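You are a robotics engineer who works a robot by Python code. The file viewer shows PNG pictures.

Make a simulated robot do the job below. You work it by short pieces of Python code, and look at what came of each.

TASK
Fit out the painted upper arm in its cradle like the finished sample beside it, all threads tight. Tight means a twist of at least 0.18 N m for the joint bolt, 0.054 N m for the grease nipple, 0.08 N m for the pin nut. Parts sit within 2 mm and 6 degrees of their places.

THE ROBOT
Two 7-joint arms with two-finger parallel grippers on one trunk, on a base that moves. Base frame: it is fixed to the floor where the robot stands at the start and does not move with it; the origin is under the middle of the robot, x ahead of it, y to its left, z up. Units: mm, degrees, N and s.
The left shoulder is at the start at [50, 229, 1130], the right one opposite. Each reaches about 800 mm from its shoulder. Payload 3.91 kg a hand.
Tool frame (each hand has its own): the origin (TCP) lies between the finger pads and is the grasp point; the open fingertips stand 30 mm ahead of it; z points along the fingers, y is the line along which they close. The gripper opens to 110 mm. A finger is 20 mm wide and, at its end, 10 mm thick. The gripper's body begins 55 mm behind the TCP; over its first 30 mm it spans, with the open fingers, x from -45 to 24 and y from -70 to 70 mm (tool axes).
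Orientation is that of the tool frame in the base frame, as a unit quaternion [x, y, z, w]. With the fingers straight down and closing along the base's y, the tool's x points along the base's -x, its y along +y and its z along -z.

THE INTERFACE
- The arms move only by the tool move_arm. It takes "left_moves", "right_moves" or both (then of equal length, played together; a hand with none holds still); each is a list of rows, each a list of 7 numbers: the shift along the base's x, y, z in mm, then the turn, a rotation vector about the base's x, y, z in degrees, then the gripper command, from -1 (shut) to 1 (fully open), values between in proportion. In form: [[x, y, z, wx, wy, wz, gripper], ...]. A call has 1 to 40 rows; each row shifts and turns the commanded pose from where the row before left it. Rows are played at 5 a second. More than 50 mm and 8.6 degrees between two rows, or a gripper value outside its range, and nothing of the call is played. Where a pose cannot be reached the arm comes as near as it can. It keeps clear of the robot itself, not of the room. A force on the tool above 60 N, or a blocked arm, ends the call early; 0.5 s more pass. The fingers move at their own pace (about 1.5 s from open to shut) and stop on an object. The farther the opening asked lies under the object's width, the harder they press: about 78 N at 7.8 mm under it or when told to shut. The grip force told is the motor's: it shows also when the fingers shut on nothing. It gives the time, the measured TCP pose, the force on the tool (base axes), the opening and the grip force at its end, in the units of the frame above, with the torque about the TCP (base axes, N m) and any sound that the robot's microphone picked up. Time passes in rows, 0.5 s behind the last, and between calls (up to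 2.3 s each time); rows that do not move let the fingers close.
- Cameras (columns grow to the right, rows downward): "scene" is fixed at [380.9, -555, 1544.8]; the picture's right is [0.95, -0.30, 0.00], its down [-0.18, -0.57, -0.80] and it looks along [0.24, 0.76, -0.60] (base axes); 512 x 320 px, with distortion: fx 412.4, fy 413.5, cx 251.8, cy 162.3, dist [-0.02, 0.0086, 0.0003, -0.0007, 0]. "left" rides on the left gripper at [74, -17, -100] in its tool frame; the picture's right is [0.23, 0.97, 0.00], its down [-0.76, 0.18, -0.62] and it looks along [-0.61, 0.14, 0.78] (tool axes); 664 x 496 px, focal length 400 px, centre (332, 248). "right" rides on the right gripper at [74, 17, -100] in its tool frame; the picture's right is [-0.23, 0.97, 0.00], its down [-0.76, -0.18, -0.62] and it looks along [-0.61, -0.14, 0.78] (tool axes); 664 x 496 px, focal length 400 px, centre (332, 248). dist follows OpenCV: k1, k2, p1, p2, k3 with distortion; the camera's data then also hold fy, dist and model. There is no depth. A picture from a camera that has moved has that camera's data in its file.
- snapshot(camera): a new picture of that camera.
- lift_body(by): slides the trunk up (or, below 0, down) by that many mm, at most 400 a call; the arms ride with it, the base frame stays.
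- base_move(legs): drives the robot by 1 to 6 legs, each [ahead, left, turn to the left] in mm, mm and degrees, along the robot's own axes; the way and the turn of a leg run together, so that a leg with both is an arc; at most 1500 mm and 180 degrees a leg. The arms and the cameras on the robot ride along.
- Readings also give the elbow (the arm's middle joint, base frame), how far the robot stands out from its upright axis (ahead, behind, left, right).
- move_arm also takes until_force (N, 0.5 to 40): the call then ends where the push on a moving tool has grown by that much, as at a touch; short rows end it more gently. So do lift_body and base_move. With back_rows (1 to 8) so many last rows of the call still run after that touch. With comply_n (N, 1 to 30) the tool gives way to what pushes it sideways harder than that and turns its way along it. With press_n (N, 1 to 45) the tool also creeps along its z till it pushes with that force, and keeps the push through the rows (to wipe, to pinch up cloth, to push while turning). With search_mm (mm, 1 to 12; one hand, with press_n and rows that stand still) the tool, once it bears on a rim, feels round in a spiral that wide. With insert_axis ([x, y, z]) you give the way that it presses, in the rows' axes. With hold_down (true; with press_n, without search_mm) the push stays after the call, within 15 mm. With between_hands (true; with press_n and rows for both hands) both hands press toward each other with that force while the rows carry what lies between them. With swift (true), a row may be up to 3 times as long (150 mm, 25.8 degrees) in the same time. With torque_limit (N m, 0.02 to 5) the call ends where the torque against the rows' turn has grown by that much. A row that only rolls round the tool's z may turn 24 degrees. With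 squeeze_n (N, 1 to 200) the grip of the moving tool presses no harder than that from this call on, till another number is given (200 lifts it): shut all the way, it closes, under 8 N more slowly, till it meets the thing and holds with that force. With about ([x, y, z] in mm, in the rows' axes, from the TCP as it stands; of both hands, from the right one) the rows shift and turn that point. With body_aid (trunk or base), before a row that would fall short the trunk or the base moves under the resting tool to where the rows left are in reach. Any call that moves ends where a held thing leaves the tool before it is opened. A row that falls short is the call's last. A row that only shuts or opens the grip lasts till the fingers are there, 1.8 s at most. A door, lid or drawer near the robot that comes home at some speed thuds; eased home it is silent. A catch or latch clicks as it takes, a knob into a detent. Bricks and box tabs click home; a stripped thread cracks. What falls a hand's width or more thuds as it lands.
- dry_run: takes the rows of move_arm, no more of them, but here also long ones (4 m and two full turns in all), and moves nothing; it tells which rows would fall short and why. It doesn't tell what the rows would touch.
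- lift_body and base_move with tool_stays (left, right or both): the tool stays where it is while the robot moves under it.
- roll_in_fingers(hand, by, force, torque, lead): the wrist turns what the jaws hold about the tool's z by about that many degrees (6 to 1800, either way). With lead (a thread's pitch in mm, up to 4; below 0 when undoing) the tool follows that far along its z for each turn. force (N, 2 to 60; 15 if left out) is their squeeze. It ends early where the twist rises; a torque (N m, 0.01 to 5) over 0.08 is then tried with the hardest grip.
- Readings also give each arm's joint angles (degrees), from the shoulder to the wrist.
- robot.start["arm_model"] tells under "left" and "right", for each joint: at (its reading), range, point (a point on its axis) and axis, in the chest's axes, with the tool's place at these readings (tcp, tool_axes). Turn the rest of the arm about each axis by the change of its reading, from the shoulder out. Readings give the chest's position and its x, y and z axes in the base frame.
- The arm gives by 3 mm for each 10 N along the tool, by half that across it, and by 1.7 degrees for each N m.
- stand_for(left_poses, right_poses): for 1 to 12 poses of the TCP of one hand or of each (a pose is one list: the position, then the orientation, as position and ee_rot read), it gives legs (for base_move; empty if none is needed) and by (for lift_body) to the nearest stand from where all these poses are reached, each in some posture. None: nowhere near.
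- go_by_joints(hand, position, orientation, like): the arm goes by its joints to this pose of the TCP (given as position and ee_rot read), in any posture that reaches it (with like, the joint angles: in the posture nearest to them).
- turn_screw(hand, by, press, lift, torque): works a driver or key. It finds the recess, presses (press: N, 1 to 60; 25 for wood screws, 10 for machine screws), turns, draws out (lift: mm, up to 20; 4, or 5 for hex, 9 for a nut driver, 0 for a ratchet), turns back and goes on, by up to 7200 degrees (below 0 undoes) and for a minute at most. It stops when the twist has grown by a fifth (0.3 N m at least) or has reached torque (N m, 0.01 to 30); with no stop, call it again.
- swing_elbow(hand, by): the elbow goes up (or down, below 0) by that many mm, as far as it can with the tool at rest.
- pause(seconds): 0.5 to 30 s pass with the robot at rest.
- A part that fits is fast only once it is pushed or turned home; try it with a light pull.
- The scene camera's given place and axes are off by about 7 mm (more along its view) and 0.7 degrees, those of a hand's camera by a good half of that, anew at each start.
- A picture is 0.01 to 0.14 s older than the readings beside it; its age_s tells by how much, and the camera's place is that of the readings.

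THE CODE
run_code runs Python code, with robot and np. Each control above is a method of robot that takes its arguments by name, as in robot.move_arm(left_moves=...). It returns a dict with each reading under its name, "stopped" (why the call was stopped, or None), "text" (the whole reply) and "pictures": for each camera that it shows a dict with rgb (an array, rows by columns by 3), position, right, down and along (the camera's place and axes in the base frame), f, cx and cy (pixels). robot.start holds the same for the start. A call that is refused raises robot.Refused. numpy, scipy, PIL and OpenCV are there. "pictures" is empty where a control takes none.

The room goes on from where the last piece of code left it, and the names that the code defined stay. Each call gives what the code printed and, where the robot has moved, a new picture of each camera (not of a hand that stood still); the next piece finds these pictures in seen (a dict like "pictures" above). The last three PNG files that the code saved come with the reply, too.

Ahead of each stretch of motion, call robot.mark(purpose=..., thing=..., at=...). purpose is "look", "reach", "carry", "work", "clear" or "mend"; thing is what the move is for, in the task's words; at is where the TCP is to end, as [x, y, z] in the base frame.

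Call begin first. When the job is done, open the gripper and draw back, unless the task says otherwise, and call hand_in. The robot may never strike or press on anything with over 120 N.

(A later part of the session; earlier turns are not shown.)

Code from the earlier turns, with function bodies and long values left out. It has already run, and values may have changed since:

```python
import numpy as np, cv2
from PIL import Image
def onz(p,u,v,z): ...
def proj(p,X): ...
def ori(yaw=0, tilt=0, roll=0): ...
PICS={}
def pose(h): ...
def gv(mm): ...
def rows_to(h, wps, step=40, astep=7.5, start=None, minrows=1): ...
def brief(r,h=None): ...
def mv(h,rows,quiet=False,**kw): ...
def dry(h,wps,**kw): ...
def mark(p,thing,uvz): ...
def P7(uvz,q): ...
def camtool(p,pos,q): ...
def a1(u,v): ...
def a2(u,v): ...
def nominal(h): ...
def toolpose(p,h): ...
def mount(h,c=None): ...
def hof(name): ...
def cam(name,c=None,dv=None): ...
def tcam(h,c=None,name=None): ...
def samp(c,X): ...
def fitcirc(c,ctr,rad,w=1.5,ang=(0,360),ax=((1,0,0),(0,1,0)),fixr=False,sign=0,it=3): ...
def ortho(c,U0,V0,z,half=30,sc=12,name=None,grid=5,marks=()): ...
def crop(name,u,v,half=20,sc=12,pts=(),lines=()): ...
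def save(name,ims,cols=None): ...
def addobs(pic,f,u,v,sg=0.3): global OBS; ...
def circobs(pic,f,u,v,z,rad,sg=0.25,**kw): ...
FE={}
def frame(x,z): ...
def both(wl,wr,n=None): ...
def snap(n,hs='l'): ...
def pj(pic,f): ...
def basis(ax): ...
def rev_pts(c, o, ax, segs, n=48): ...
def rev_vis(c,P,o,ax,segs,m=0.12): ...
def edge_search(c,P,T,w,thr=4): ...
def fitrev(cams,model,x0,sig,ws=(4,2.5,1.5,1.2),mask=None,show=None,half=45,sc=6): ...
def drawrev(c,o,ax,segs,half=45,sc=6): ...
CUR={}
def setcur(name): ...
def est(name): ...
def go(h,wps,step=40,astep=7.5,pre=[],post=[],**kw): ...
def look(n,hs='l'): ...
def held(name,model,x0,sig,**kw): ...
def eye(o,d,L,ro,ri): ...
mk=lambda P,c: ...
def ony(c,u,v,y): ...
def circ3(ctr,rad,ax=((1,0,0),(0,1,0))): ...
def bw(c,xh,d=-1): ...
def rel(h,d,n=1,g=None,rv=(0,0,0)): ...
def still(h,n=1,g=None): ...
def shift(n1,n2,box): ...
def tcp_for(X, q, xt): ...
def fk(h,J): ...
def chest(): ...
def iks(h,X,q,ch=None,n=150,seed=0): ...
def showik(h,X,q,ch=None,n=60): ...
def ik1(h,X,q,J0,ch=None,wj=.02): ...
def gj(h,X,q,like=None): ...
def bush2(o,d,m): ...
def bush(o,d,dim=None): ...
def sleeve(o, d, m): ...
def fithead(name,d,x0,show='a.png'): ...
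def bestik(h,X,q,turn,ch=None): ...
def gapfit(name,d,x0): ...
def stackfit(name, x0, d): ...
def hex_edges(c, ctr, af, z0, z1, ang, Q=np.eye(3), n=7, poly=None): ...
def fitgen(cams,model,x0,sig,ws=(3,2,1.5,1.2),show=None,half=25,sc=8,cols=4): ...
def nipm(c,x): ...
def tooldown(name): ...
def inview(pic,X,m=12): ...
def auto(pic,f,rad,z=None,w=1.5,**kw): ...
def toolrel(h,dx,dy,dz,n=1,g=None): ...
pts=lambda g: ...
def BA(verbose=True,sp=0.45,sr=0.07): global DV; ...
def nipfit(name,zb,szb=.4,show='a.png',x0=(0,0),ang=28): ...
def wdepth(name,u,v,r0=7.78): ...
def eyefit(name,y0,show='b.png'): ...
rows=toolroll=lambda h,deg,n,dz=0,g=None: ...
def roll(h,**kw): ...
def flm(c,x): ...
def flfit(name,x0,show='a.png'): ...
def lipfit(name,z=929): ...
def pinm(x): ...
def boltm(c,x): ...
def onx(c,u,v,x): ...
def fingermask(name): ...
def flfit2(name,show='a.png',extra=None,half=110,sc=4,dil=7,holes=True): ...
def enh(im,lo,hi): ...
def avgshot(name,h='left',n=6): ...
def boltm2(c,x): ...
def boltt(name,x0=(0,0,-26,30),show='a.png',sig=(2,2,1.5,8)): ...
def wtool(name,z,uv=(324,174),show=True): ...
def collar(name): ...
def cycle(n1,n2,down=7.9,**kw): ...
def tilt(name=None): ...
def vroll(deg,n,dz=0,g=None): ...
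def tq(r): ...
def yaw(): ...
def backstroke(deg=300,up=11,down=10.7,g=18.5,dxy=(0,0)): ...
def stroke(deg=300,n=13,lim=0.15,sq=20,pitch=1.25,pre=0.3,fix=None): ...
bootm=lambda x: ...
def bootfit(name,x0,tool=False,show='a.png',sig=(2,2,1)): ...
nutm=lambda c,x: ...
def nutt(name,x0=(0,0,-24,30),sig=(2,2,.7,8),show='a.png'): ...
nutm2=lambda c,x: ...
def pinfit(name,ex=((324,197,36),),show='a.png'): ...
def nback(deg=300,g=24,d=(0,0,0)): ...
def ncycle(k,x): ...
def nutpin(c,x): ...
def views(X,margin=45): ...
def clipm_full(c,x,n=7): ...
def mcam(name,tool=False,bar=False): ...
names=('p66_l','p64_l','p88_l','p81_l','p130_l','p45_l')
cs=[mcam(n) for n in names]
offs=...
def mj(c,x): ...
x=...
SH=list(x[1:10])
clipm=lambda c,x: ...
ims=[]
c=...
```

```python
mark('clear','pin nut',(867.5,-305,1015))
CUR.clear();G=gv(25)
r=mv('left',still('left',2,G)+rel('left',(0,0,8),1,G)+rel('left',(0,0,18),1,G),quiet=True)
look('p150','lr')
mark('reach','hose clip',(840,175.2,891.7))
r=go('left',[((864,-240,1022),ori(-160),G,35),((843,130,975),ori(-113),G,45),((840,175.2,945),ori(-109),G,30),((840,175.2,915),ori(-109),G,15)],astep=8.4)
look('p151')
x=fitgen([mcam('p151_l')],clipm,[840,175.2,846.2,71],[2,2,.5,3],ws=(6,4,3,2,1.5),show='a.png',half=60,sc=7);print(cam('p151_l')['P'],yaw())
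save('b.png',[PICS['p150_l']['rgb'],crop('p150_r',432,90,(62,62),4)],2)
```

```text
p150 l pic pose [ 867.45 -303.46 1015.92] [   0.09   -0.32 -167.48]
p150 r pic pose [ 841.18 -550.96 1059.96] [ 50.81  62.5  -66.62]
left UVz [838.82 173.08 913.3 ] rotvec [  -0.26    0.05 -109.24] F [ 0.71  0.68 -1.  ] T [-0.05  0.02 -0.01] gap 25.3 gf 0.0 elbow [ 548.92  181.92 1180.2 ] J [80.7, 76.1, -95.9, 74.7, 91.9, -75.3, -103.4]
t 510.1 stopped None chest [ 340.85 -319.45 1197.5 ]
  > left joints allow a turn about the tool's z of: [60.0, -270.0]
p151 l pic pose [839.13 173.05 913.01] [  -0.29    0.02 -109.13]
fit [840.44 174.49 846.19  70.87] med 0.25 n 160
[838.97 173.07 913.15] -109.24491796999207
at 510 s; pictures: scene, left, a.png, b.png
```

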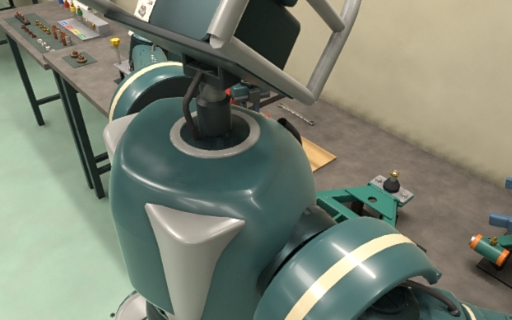

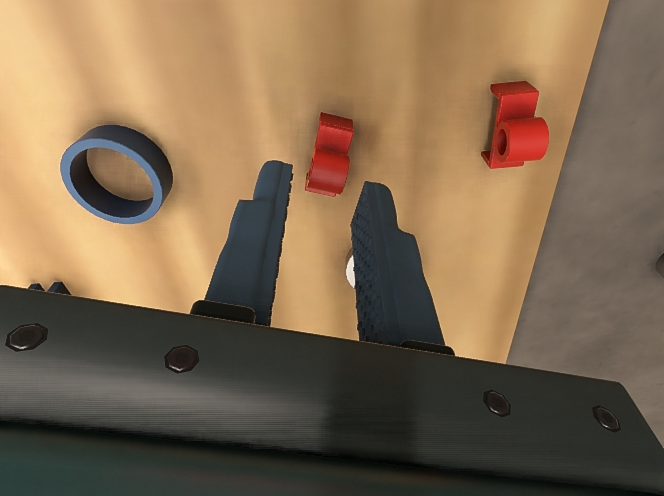

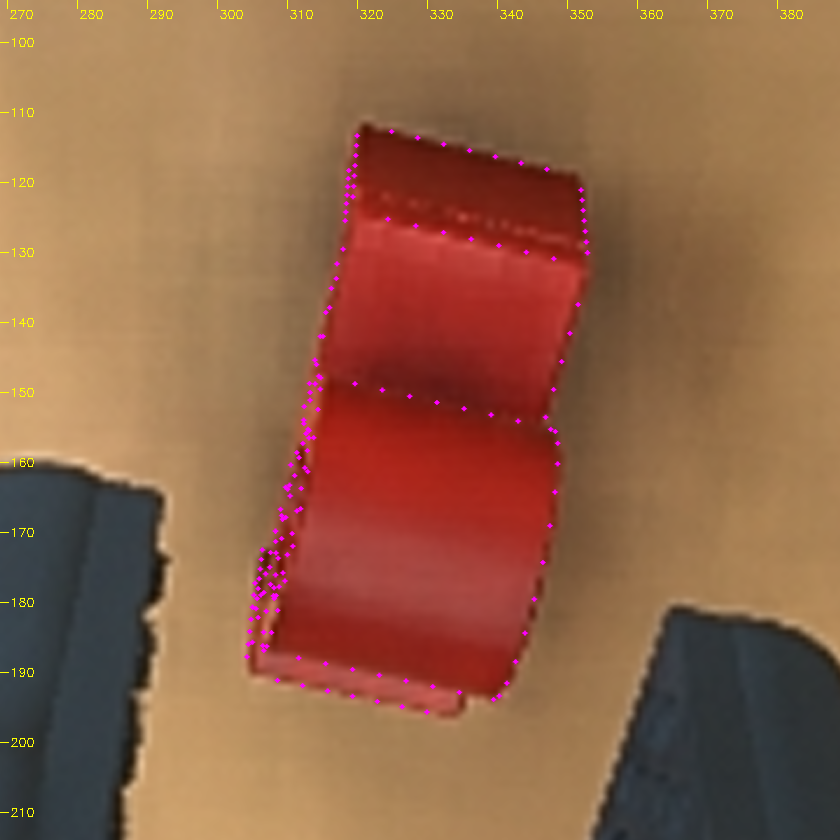

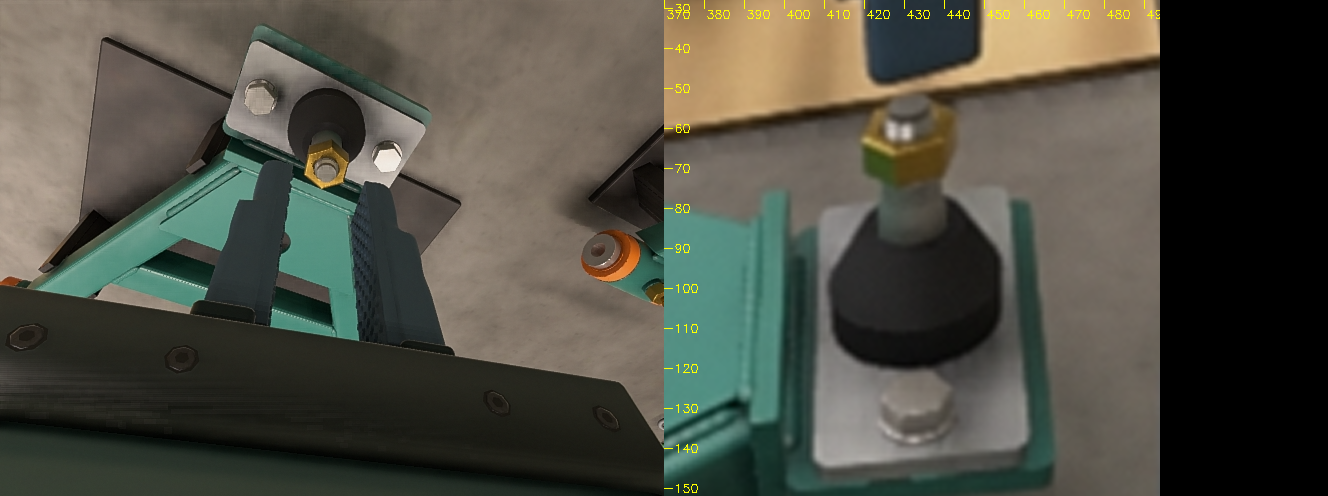

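```python
print(fitgen([mcam('p151_l')],clipm,[914.5,181,846.2,90.6],[2,2,.5,3],ws=(6,4,3,2,1.5)))
CUR.clear()
r=mv('left',rel('left',(1.3,1.2,-15),2,gv(21))+rel('left',(0,0,-6.2),2,gv(21)),quiet=True)
snap('p152')
def clipt(name,x0=(0,0,-45.5,0),show='a.png',sig=(2,2,1,3),bar=False):
    return fitgen([mcam(name,tool=True,bar=bar)],clipm,x0,sig,ws=(5,3,2,1.5),show=show,half=65,sc=6)
x=clipt('p152_l',show=None)
if abs(x[0])<2 and abs(x[1])<2 and -47.5<x[2]<-44:
    r=mv('left',still('left',1,-1),squeeze_n=45)
    look('p153');xC=clipt('p153_l',(x[0],0,x[2],0))
```

```text
fit [915.06 180.7  846.1   90.26] med 0.14 n 161
[915.06 180.7  846.1   90.26]
p152 l pic pose [841.08 174.45 892.77] [  -0.24    0.24 -109.19]
fit [  1.06  -0.56 -46.38   0.32] med 0.35 n 162
left UVz [840.37 175.58 892.4 ] rotvec [  -0.23   -0.5  -109.24] F [ 0.09  0.5  -0.5 ] T [-0.01  0.    0.04] gap 13.7 gf 46.1 elbow [ 551.87  180.4  1175.3 ] J [77.9, 74.9, -96.1, 72.8, 92.7, -71.9, -104.5]
t 512.8 stopped None chest [ 340.82 -319.54 1197.5 ]
  > left_mean force: [-0.13, -0.12, 0.08]
  > right_mean force: [0.1, -0.18, 0.06]
  > left joints allow a turn about the tool's z of: [60.0, -270.0]
p153 l pic pose [839.89 173.88 892.32] [  -0.19   -0.32 -109.14]
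fit [  1.35  -0.08 -45.85   0.63] med 0.21 n 76
at 513 s; pictures: scene, left, a.png
```

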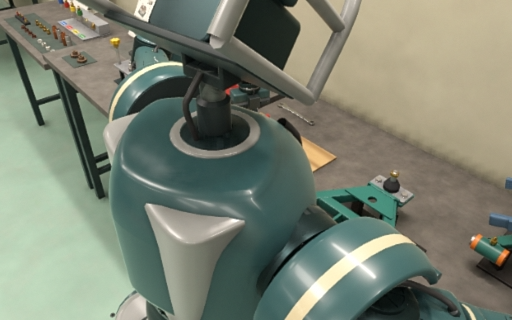

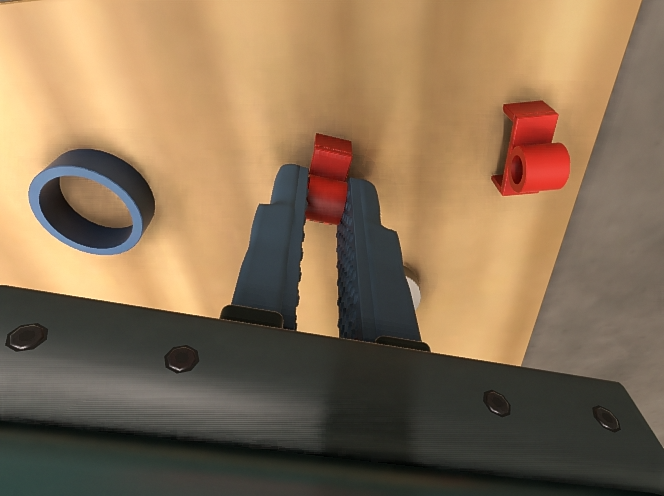

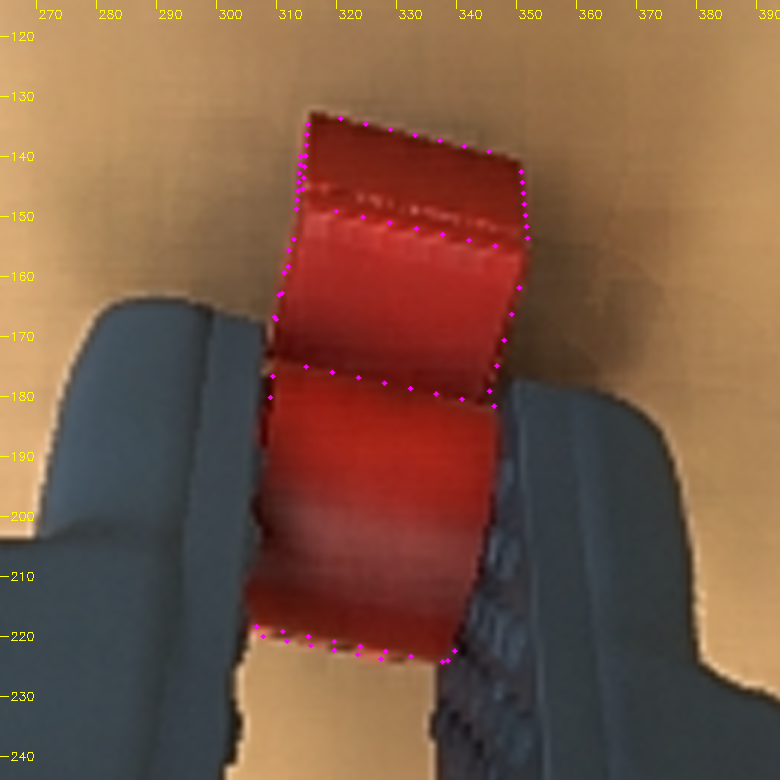

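```python
xt=[1.2,0.05,46.1]
T=tcp_for([723.5,-256.2,910.3],ori(-180),xt);print(T)
wps=[((840,174.5,920),ori(-109),-1,14),((828,130,985),ori(-116),-1,35),((735,-205,1000),ori(-172),-1,40),((T[0],T[1],992),ori(-180),-1,26),((T[0],T[1],974),ori(-180),-1,9)]
print(robot.dry_run(left_moves=rows_to('left',wps,start=CUR['left']))['text'])
mark('carry','hose clip',T)
r=go('left',wps)
look('p154','lr')
xC=clipt('p154_l',(1.2,0,-46,0),show=None)
c=cam('p154_l');Xc=c['P']+c['Q']@xt;print(Xc,yaw())
cr=cam('p154_r');uv=proj(cr,Xc)[0]
save('a.png',[ortho(c,735,-275,921.5,(40,70),7,grid=10),crop('p154_r',uv[0],uv[1],(35,35),8)],2)
```

```text
[ 722.3  -256.15  956.4 ]
every row is in reach
left UVz [ 723.91 -255.48  974.8 ] rotvec [   0.77    0.22 -179.63] F [-0.24  0.21 -0.2 ] T [ 0.01 -0.    0.01] gap 13.7 gf 45.7 elbow [ 694.19   43.09 1183.3 ] J [87.3, 38.0, -93.5, 119.6, 85.1, -86.7, -90.6]
t 517.0 stopped None chest [ 340.82 -319.54 1197.8 ]
  > left joints allow a turn about the tool's z of: [80.0, -260.0]
p154 l pic pose [ 723.26 -256.51  975.98] [   0.97    0.18 -179.52]
p154 r pic pose [ 841.03 -551.02 1060.17] [ 50.8   62.52 -66.62]
fit [  1.9   -0.87 -44.83   5.08] med 0.53 n 148
[ 725.23 -255.93  929.3 ] -179.6279274434338
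at 517 s; pictures: scene, left, a.png
```

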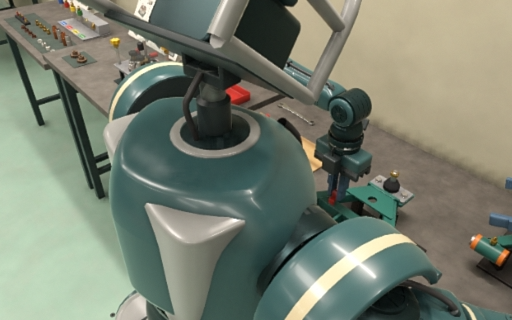

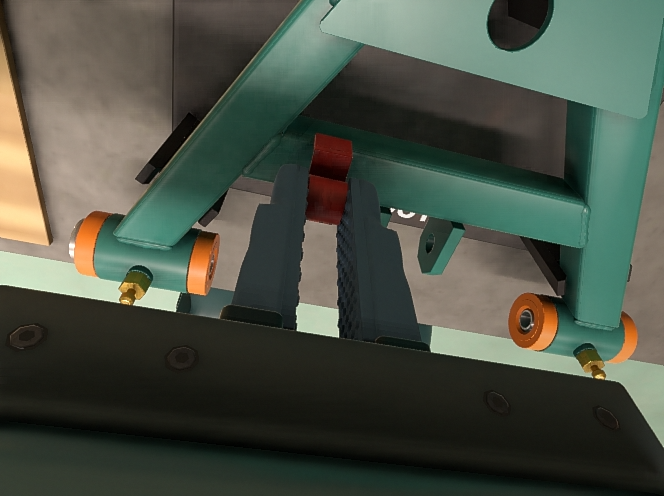

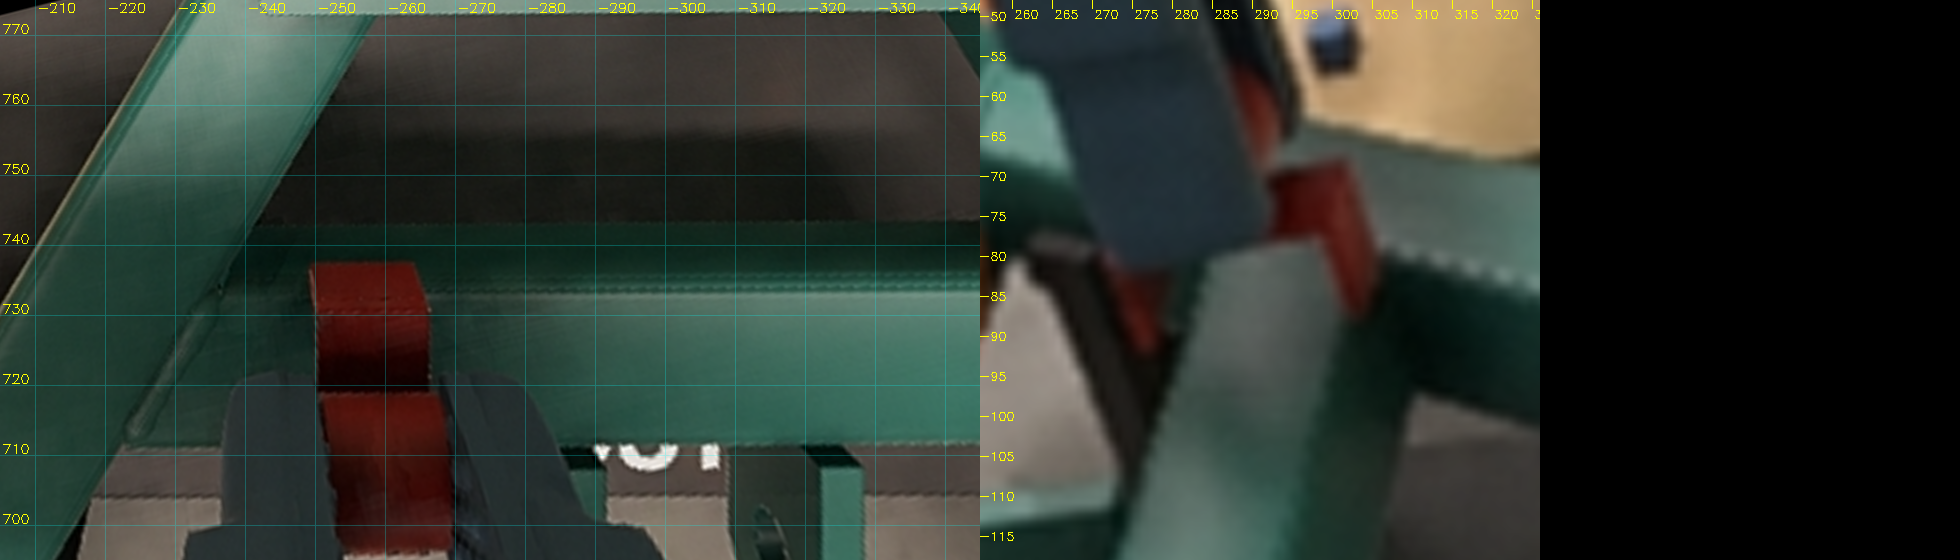

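```python
c=cam('p154_l')
print('G',fitcirc(c,FE['G'],10.5,w=2.5,ang=(90,270)))
print(c['position'])
save('a.png',[ortho(c,735,-306,921.5,(55,100),9,grid=10)])
cr=cam('p154_r')
save('b.png',[ortho(cr,723.5,-280,929.3,(30,50),9,grid=5),ortho(cr,723.5,-280,921.5,(30,50),9,grid=5)],2)
```

```text
G (array([ 793.93, -304.84,  926.46]), np.float64(10.479527078774085), 0.0026616774718632996)
[ 798.42 -240.17 1075.98]
at 517 s; pictures: a.png, b.png
```

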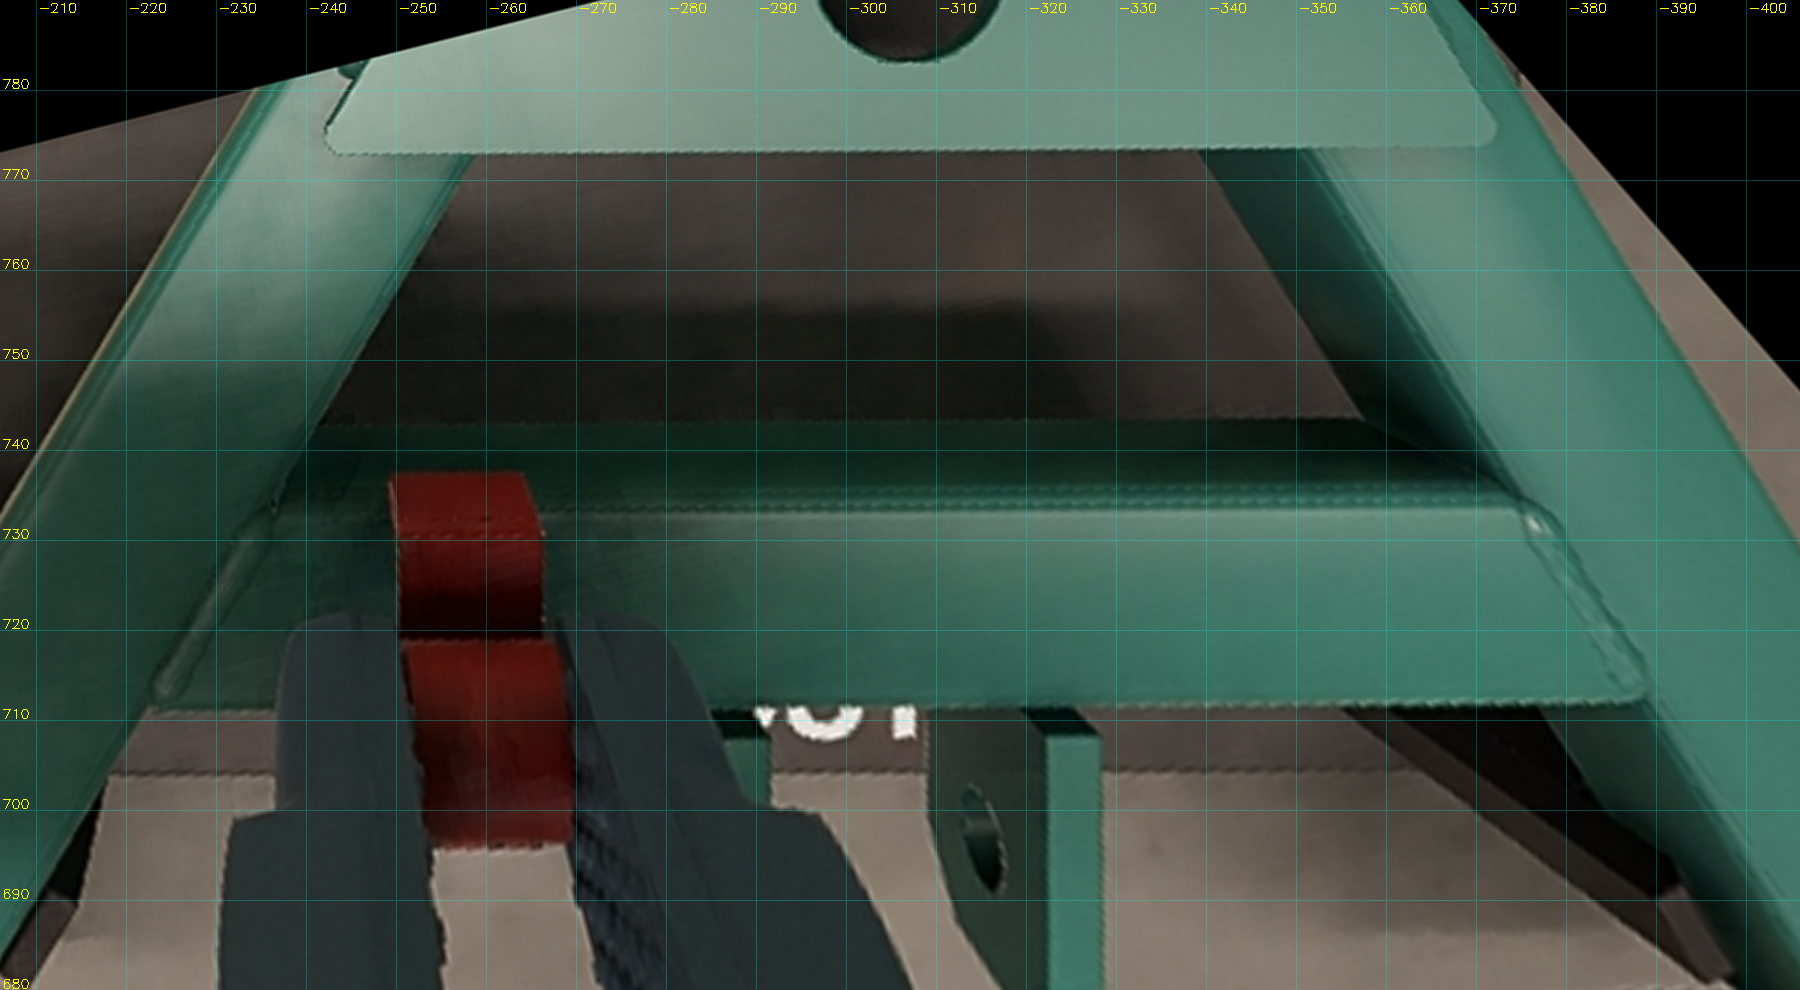

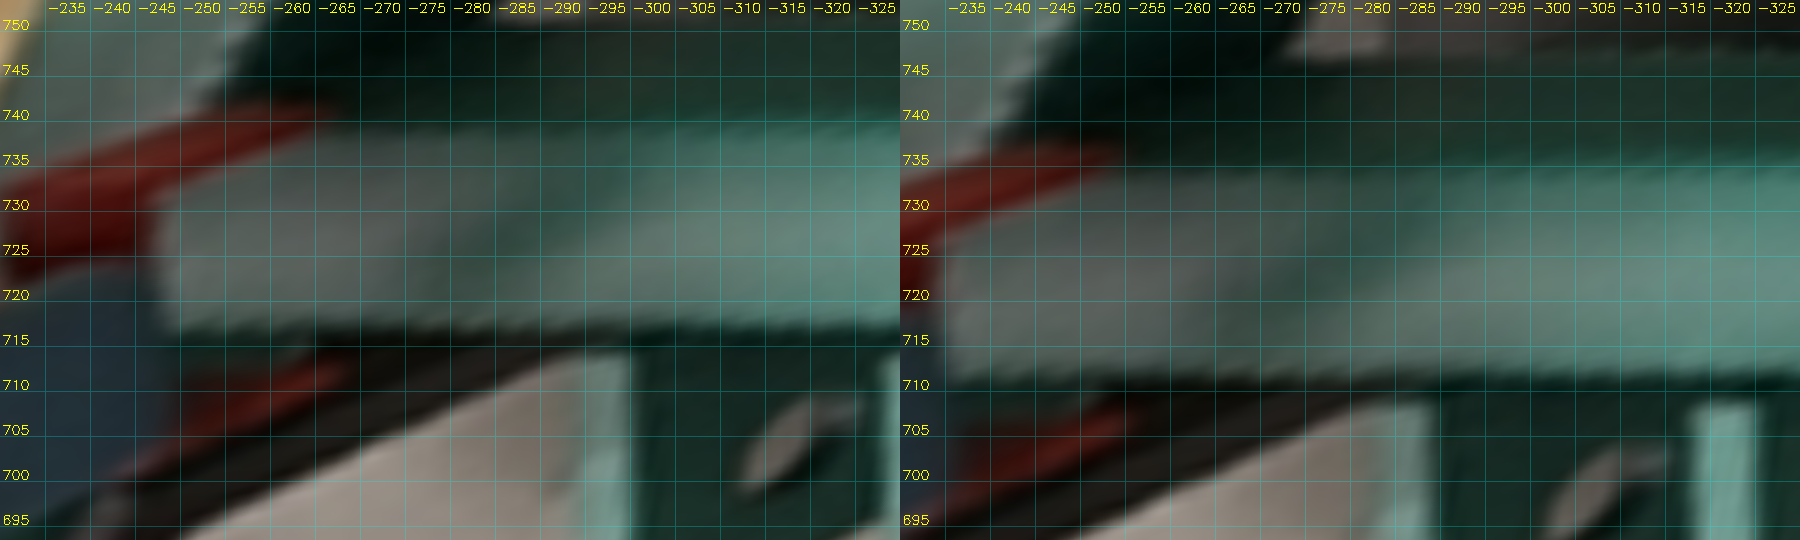

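```python
c=cam('p154_l');tl=tilt('p154_l');print(tl)
ab=[float(a) for a in pose('left')[1].apply(xt)]
CUR.clear()
r=mv('left',rel('left',(-1.8,0.6,-4),2,rv=tl+[0,0,-0.1])+rel('left',(0,0,-2),1),about=ab)
look('p155','lr')
c=cam('p155_l');Xc=c['P']+c['Q']@xt;print(Xc,yaw(),tilt('p155_l'))
print('G',fitcirc(c,FE['G'],10.5,w=2.5,ang=(90,270)))
cr=cam('p155_r');uv=proj(cr,Xc)[0]
save('a.png',[ortho(c,725,-270,921.5,(30,60),10,grid=5),crop('p155_r',uv[0],uv[1]-3,(28,25),12)],2)
```

```text
[-0.13  0.55  0.  ]
left UVz [ 722.32 -257.54  969.1 ] rotvec [  -0.14    0.21 -179.63] F [ 0.71  0.68 -0.3 ] T [ 0.    0.01 -0.02] gap 13.7 gf 45.6 elbow [ 697.18   42.21 1178.5 ] J [86.6, 37.9, -93.7, 119.3, 84.9, -86.3, -90.8]
t 517.9 stopped None chest [ 340.95 -319.48 1197.8 ]
  > left joints allow a turn about the tool's z of: [80.0, -260.0]
p155 l pic pose [ 722.94 -255.86  969.85] [  -0.19    0.02 -179.66]
p155 r pic pose [ 841.12 -551.16 1060.25] [ 50.81  62.49 -66.62]
[ 723.75 -256.68  923.37] -179.62723543871112 [-0.07 -0.11 -0.  ]
G (array([ 794.18, -305.32,  926.46]), np.float64(10.503244012409313), 0.0005314538176897088)
at 518 s; pictures: scene, left
```

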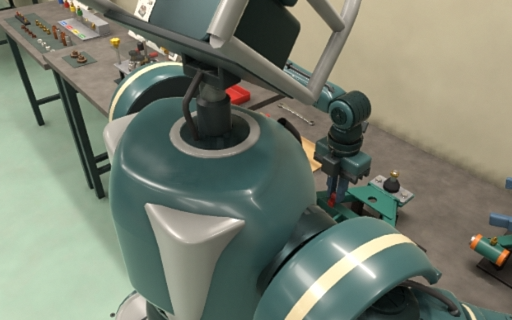

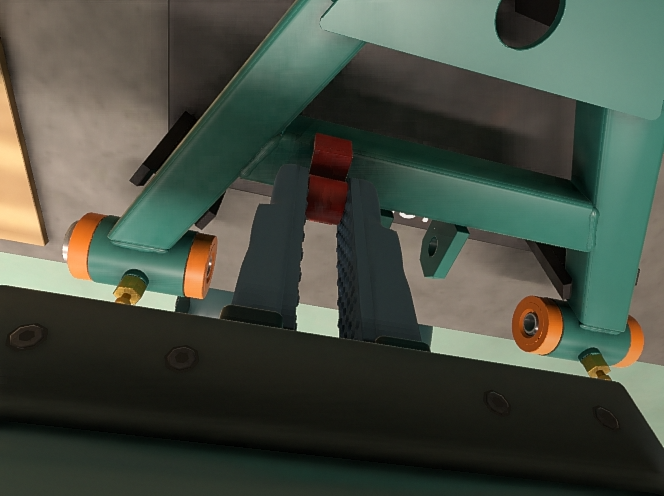

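View /workdir/runs/start0/a.png

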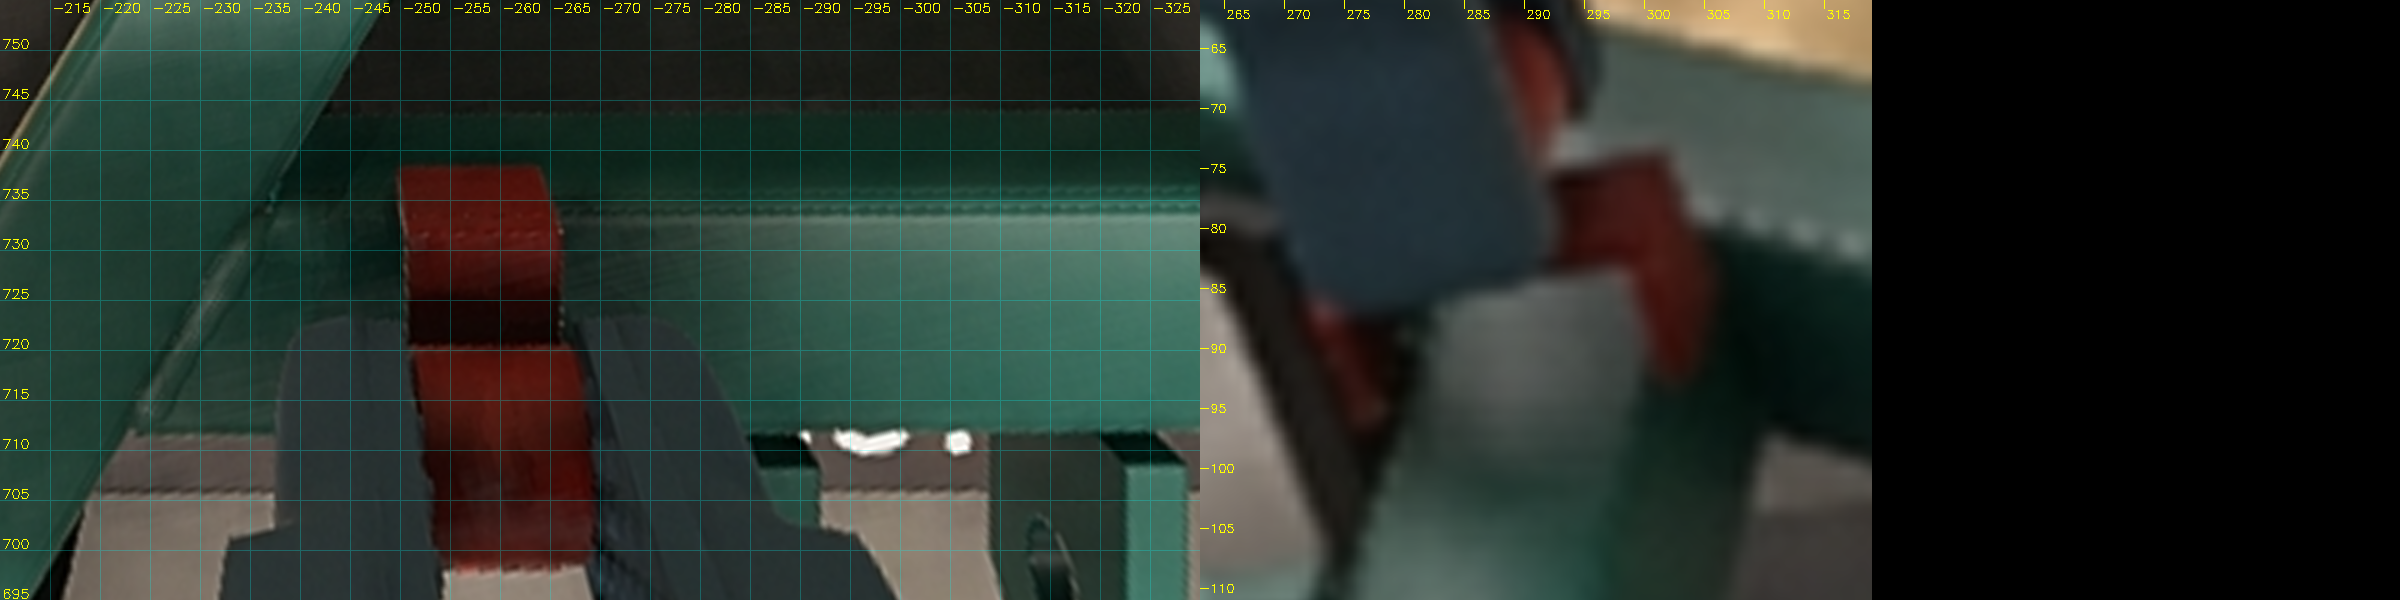

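```python
mark('work','hose clip',(722.5,-255.6,956.4))
CUR.clear()
r=mv('left',rel('left',(-0.1,0.8,-0.5),1)+rel('left',(0,0,-15),13),until_force=4)
look('p156','lr')
c=cam('p156_l');Xc=c['P']+c['Q']@xt;print(Xc,yaw(),tilt('p156_l'))
print('G',fitcirc(c,FE['G'],10.5,w=2.5,ang=(90,270)))
cr=cam('p156_r');uv=proj(cr,Xc)[0]
save('a.png',[ortho(c,725,-270,921.5,(30,45),10,grid=5),crop('p156_r',uv[0],uv[1]-3,(28,25),12)],2)
```

```text
left UVz [ 721.33 -254.66  958.1 ] rotvec [  -0.32    0.24 -179.63] F [-1.59 -2.06 -1.8 ] T [0.05 0.04 0.  ] gap 13.7 gf 45.4 elbow [ 692.55   42.78 1175.6 ] J [85.3, 38.0, -94.6, 119.0, 83.4, -85.4, -91.0]
t 520.7 stopped stopped in row 11 (left hand): the force on the tool changed by as much as was asked; the commanded pose now lies on the row's line, as far along as the tool got chest [ 340.83 -319.76 1197.8 ]
  > left joints allow a turn about the tool's z of: [80.0, -260.0]
  > heard: snap
  > stopped in row 11 (left hand): the force on the tool changed by as much as was asked; the commanded pose now lies on the row's line, as far along as the tool got
p156 l pic pose [ 721.47 -256.22  957.24] [  -0.24    0.28 -179.63]
p156 r pic pose [ 841.06 -551.22 1060.27] [ 50.81  62.51 -66.62]
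[ 722.45 -255.34  911.57] -179.62706404644163 [-0.17 -0.18 -0.  ]
G (array([ 793.4 , -304.54,  926.46]), np.float64(10.456525827161043), 0.0005314535504705731)
at 521 s; pictures: scene, left, a.png
```

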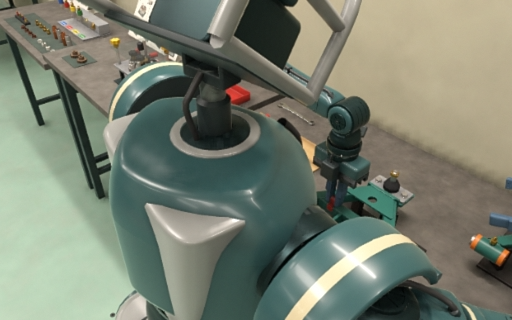

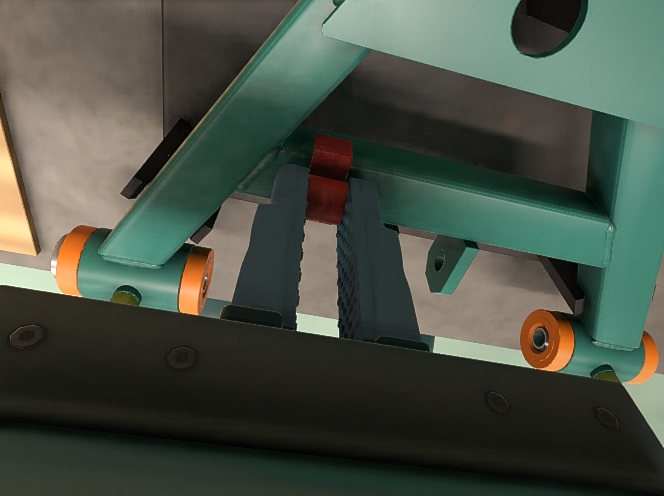

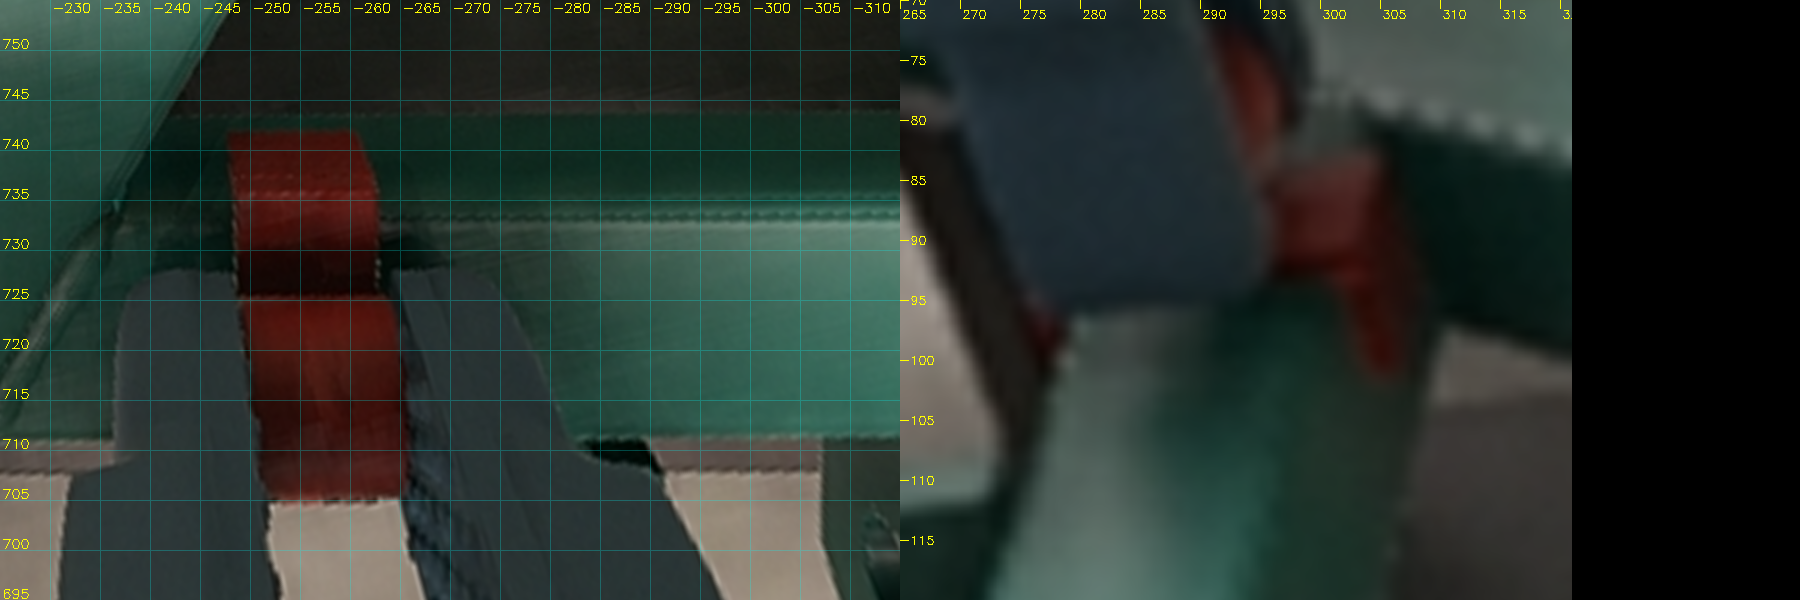

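```python
CUR.clear()
r=mv('left',rel('left',(0,0,1.2),1)+still('left',2))
Fz=r['left_wrist_force'][2]
assert Fz<-2.5
mark('clear','hose clip',(722,-255,995))
G=gv(21)
r=mv('left',rel('left',(0,0,-1.5),1,G)+still('left',1,G)+rel('left',(0,0,8),1,G)+rel('left',(0,0,24),1,G),quiet=True)
look('p157','lr')
mark('reach','hose clip',(915,180.7,891.7))
r=go('left',[((745,-200,1002),ori(-168),gv(25),30),((900,140,975),ori(-96),gv(25),45),((915,180.7,945),ori(-89.7),gv(25),30),((915,180.7,913),ori(-89.7),gv(25),16)],astep=8.4)
look('p158')
x=fitgen([mcam('p158_l')],clipm,[915,180.7,846.2,90.3],[2,2,.5,3],ws=(6,4,3,2,1.5),show='a.png',half=60,sc=7);print(cam('p158_l')['P'],yaw())
save('b.png',PICS['p157_l']['rgb'])
```

```text
left UVz [ 721.33 -254.66  958.1 ] rotvec [  -0.35    0.07 -179.74] F [-1.35 -2.8  -3.3 ] T [-0.01  0.   -0.01] gap 13.7 gf 46.0 elbow [ 692.55   42.78 1175.6 ] J [85.3, 38.0, -94.6, 119.0, 83.4, -85.4, -91.0]
t 521.4 stopped None chest [ 340.83 -319.76 1197.8 ]
  > left_mean force: [0.1, -2.83, -2.97]
  > right_mean force: [0.27, -0.46, 0.29]
  > left joints allow a turn about the tool's z of: [80.0, -260.0]
p157 l pic pose [ 723.18 -254.23  989.37] [  -0.23    0.11 -179.68]
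p157 r pic pose [ 841.02 -551.1  1060.26] [ 50.81  62.51 -66.61]
left UVz [913.95 180.47 913.2 ] rotvec [  0.2   -0.3  -89.98] F [0.39 0.17 0.1 ] T [ 0.01 -0.03  0.01] gap 24.4 gf 0.0 elbow [ 622.43  136.15 1166.8 ] J [78.9, 59.6, -91.1, 47.5, 93.3, -78.0, -95.3]
t 526.1 stopped None chest [ 340.72 -319.5  1197.9 ]
  > left joints allow a turn about the tool's z of: [70.0, -260.0]
p158 l pic pose [913.73 180.33 914.4 ] [  0.16  -0.39 -90.  ]
fit [915.04 181.39 846.12  90.2 ] med 0.25 n 166
[913.84 180.4  913.8 ] -89.98425129589212
at 526 s; pictures: scene, left, a.png, b.png
```

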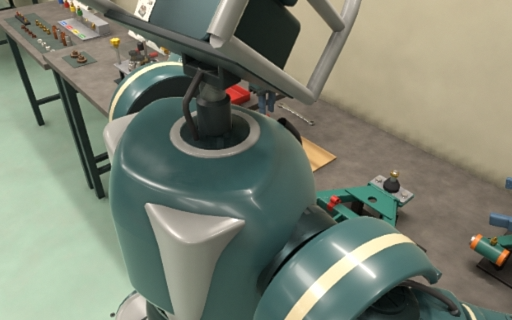

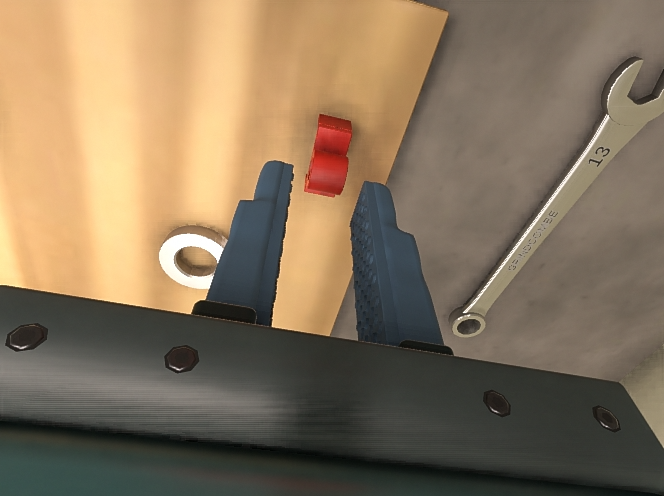

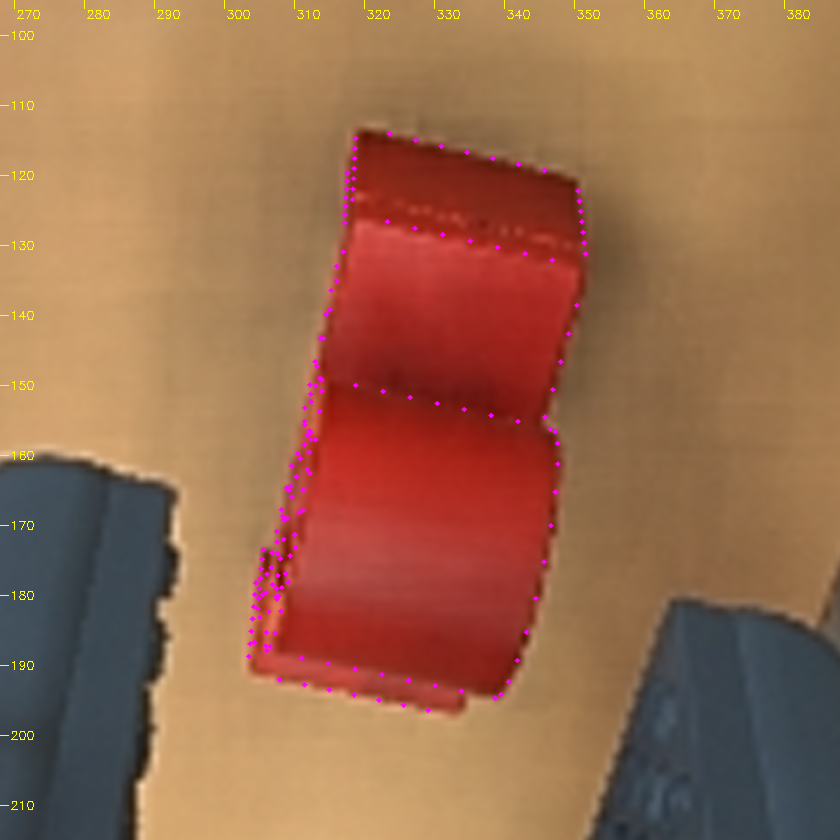

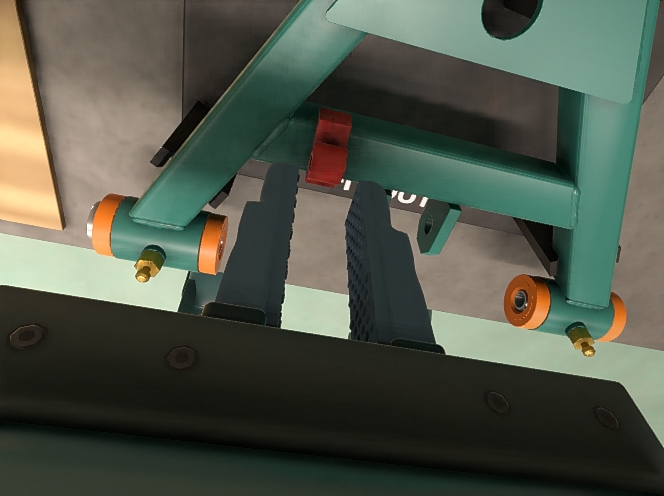

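```python
CUR.clear()
r=mv('left',rel('left',(1.1,0.8,-15),2,gv(21))+rel('left',(0,0,-6.6),2,gv(21)),quiet=True)
snap('p159')
x=clipt('p159_l',show=None)
assert abs(x[0])<2.2 and abs(x[1])<2.2 and -47.5<x[2]<-44
r=mv('left',still('left',1,-1),squeeze_n=45)
look('p160');xC=clipt('p160_l',(x[0],0,x[2],0),show='b.png')
assert 13<r['left_finger_gap']<14.5
xt=[xC[0],0.05,-xC[2]]
T=tcp_for([723.3,-355.4,911.5],ori(-180),xt);print(T)
P=cam('p160_l')['P']
wps=[((P[0],P[1],920),ori(-90),-1,14),((898,135,985),ori(-98),-1,35),((742,-300,1012),ori(-172),-1,42),((T[0],T[1],998),ori(-180),-1,30),((T[0],T[1],973),ori(-180),-1,12)]
t_=robot.dry_run(left_moves=rows_to('left',wps,start=CUR['left']))['text'];print(t_)
assert 'every row' in t_
mark('carry','hose clip',T)
r=go('left',wps)
look('p161','lr')
c=cam('p161_l');Xc=c['P']+c['Q']@xt;print(Xc,yaw(),tilt('p161_l'))
print('G',fitcirc(c,FE['G'],10.5,w=2.5,ang=(90,270)))
cr=cam('p161_r');uv=proj(cr,Xc)[0]
save('a.png',[ortho(c,725,-335,921.5,(30,60),10,grid=5),crop('p161_r',uv[0],uv[1]-3,(28,25),12)],2)
```

```text
p159 l pic pose [913.39 181.77 892.81] [  0.15  -0.3  -89.92]
fit [  0.7   -0.45 -45.61   0.56] med 0.27 n 162
left UVz [915.41 181.39 892.5 ] rotvec [  0.2   -0.3  -89.98] F [-0.48 -0.13  2.6 ] T [ 0.03 -0.    0.02] gap 13.6 gf 46.2 elbow [ 622.34  128.2  1152.5 ] J [76.0, 58.1, -90.6, 44.8, 93.9, -75.7, -96.5]
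t 528.1 stopped None chest [ 340.65 -319.69 1197.9 ]
  > left_mean force: [-0.41, 0.44, 1.58]
  > right_mean force: [0.39, -0.19, -0.16]
  > left joints allow a turn about the tool's z of: [70.0, -270.0]
p160 l pic pose [913.4  181.66 892.86] [  0.22  -0.3  -89.91]
fit [  0.38   0.03 -46.16   0.81] med 0.22 n 76
[ 722.92 -355.35  957.66]
every row is in reach
left UVz [ 722.37 -355.92  972.9 ] rotvec [  -0.25    0.6  -179.99] F [-0.52  0.32  0.1 ] T [0.04 0.01 0.01] gap 13.6 gf 45.4 elbow [ 727.24  -60.11 1176.9 ] J [85.9, 18.6, -92.6, 105.7, 85.4, -87.7, -85.4]
t 533.2 stopped None chest [ 341.61 -320.51 1200.5 ]
  > left joints allow a turn about the tool's z of: [80.0, -260.0]
p161 l pic pose [ 723.48 -356.67  973.07] [  -0.32    0.49 -179.93]
p161 r pic pose [ 841.03 -551.12 1060.35] [ 50.81  62.49 -66.62]
[ 723.15 -356.07  926.82] -179.98614203772584 [-0.35 -0.18 -0.  ]
G (array([ 789.9 , -303.73,  926.46]), np.float64(7.028522478589287), 0.7422154974638286)
at 533 s; pictures: scene, left, b.png
```

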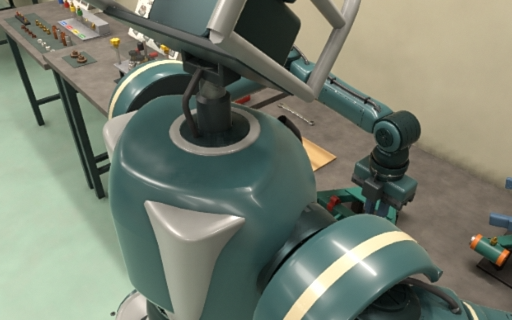

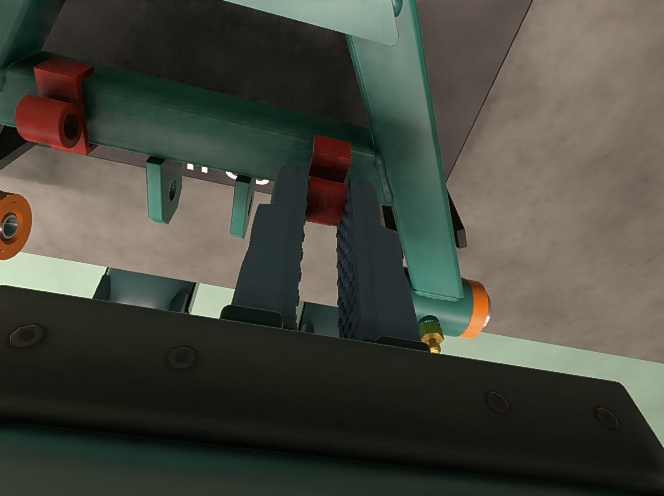

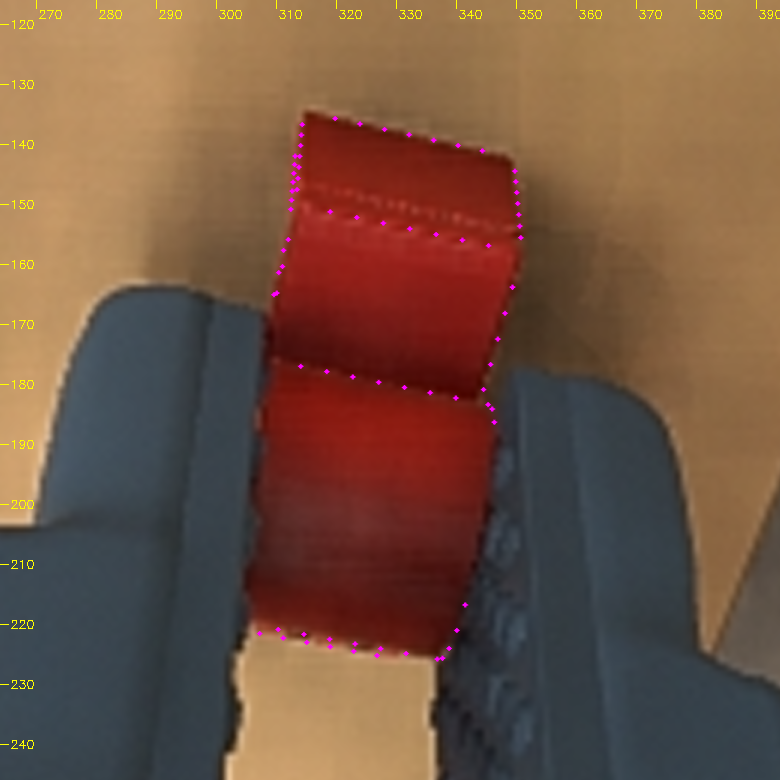

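```python
def redcam(name,bar=True):
    c=dict(cam(name));c['_bar']=bar;c['_M']=None;return c
x1=fitgen([redcam('p161_l')],clipm,[723.3,-255.8,911.3,0],[2,2,1,2],ws=(6,4,3,2,1.5),show='b.png',half=60,sc=6)
save('a.png',[ortho(cam('p161_l'),722,-320,922,(30,75),12,grid=5)])
```

```text
fit [ 723.24 -256.34  912.53    0.11] med 0.25 n 156
at 533 s; pictures: b.png, a.png
```

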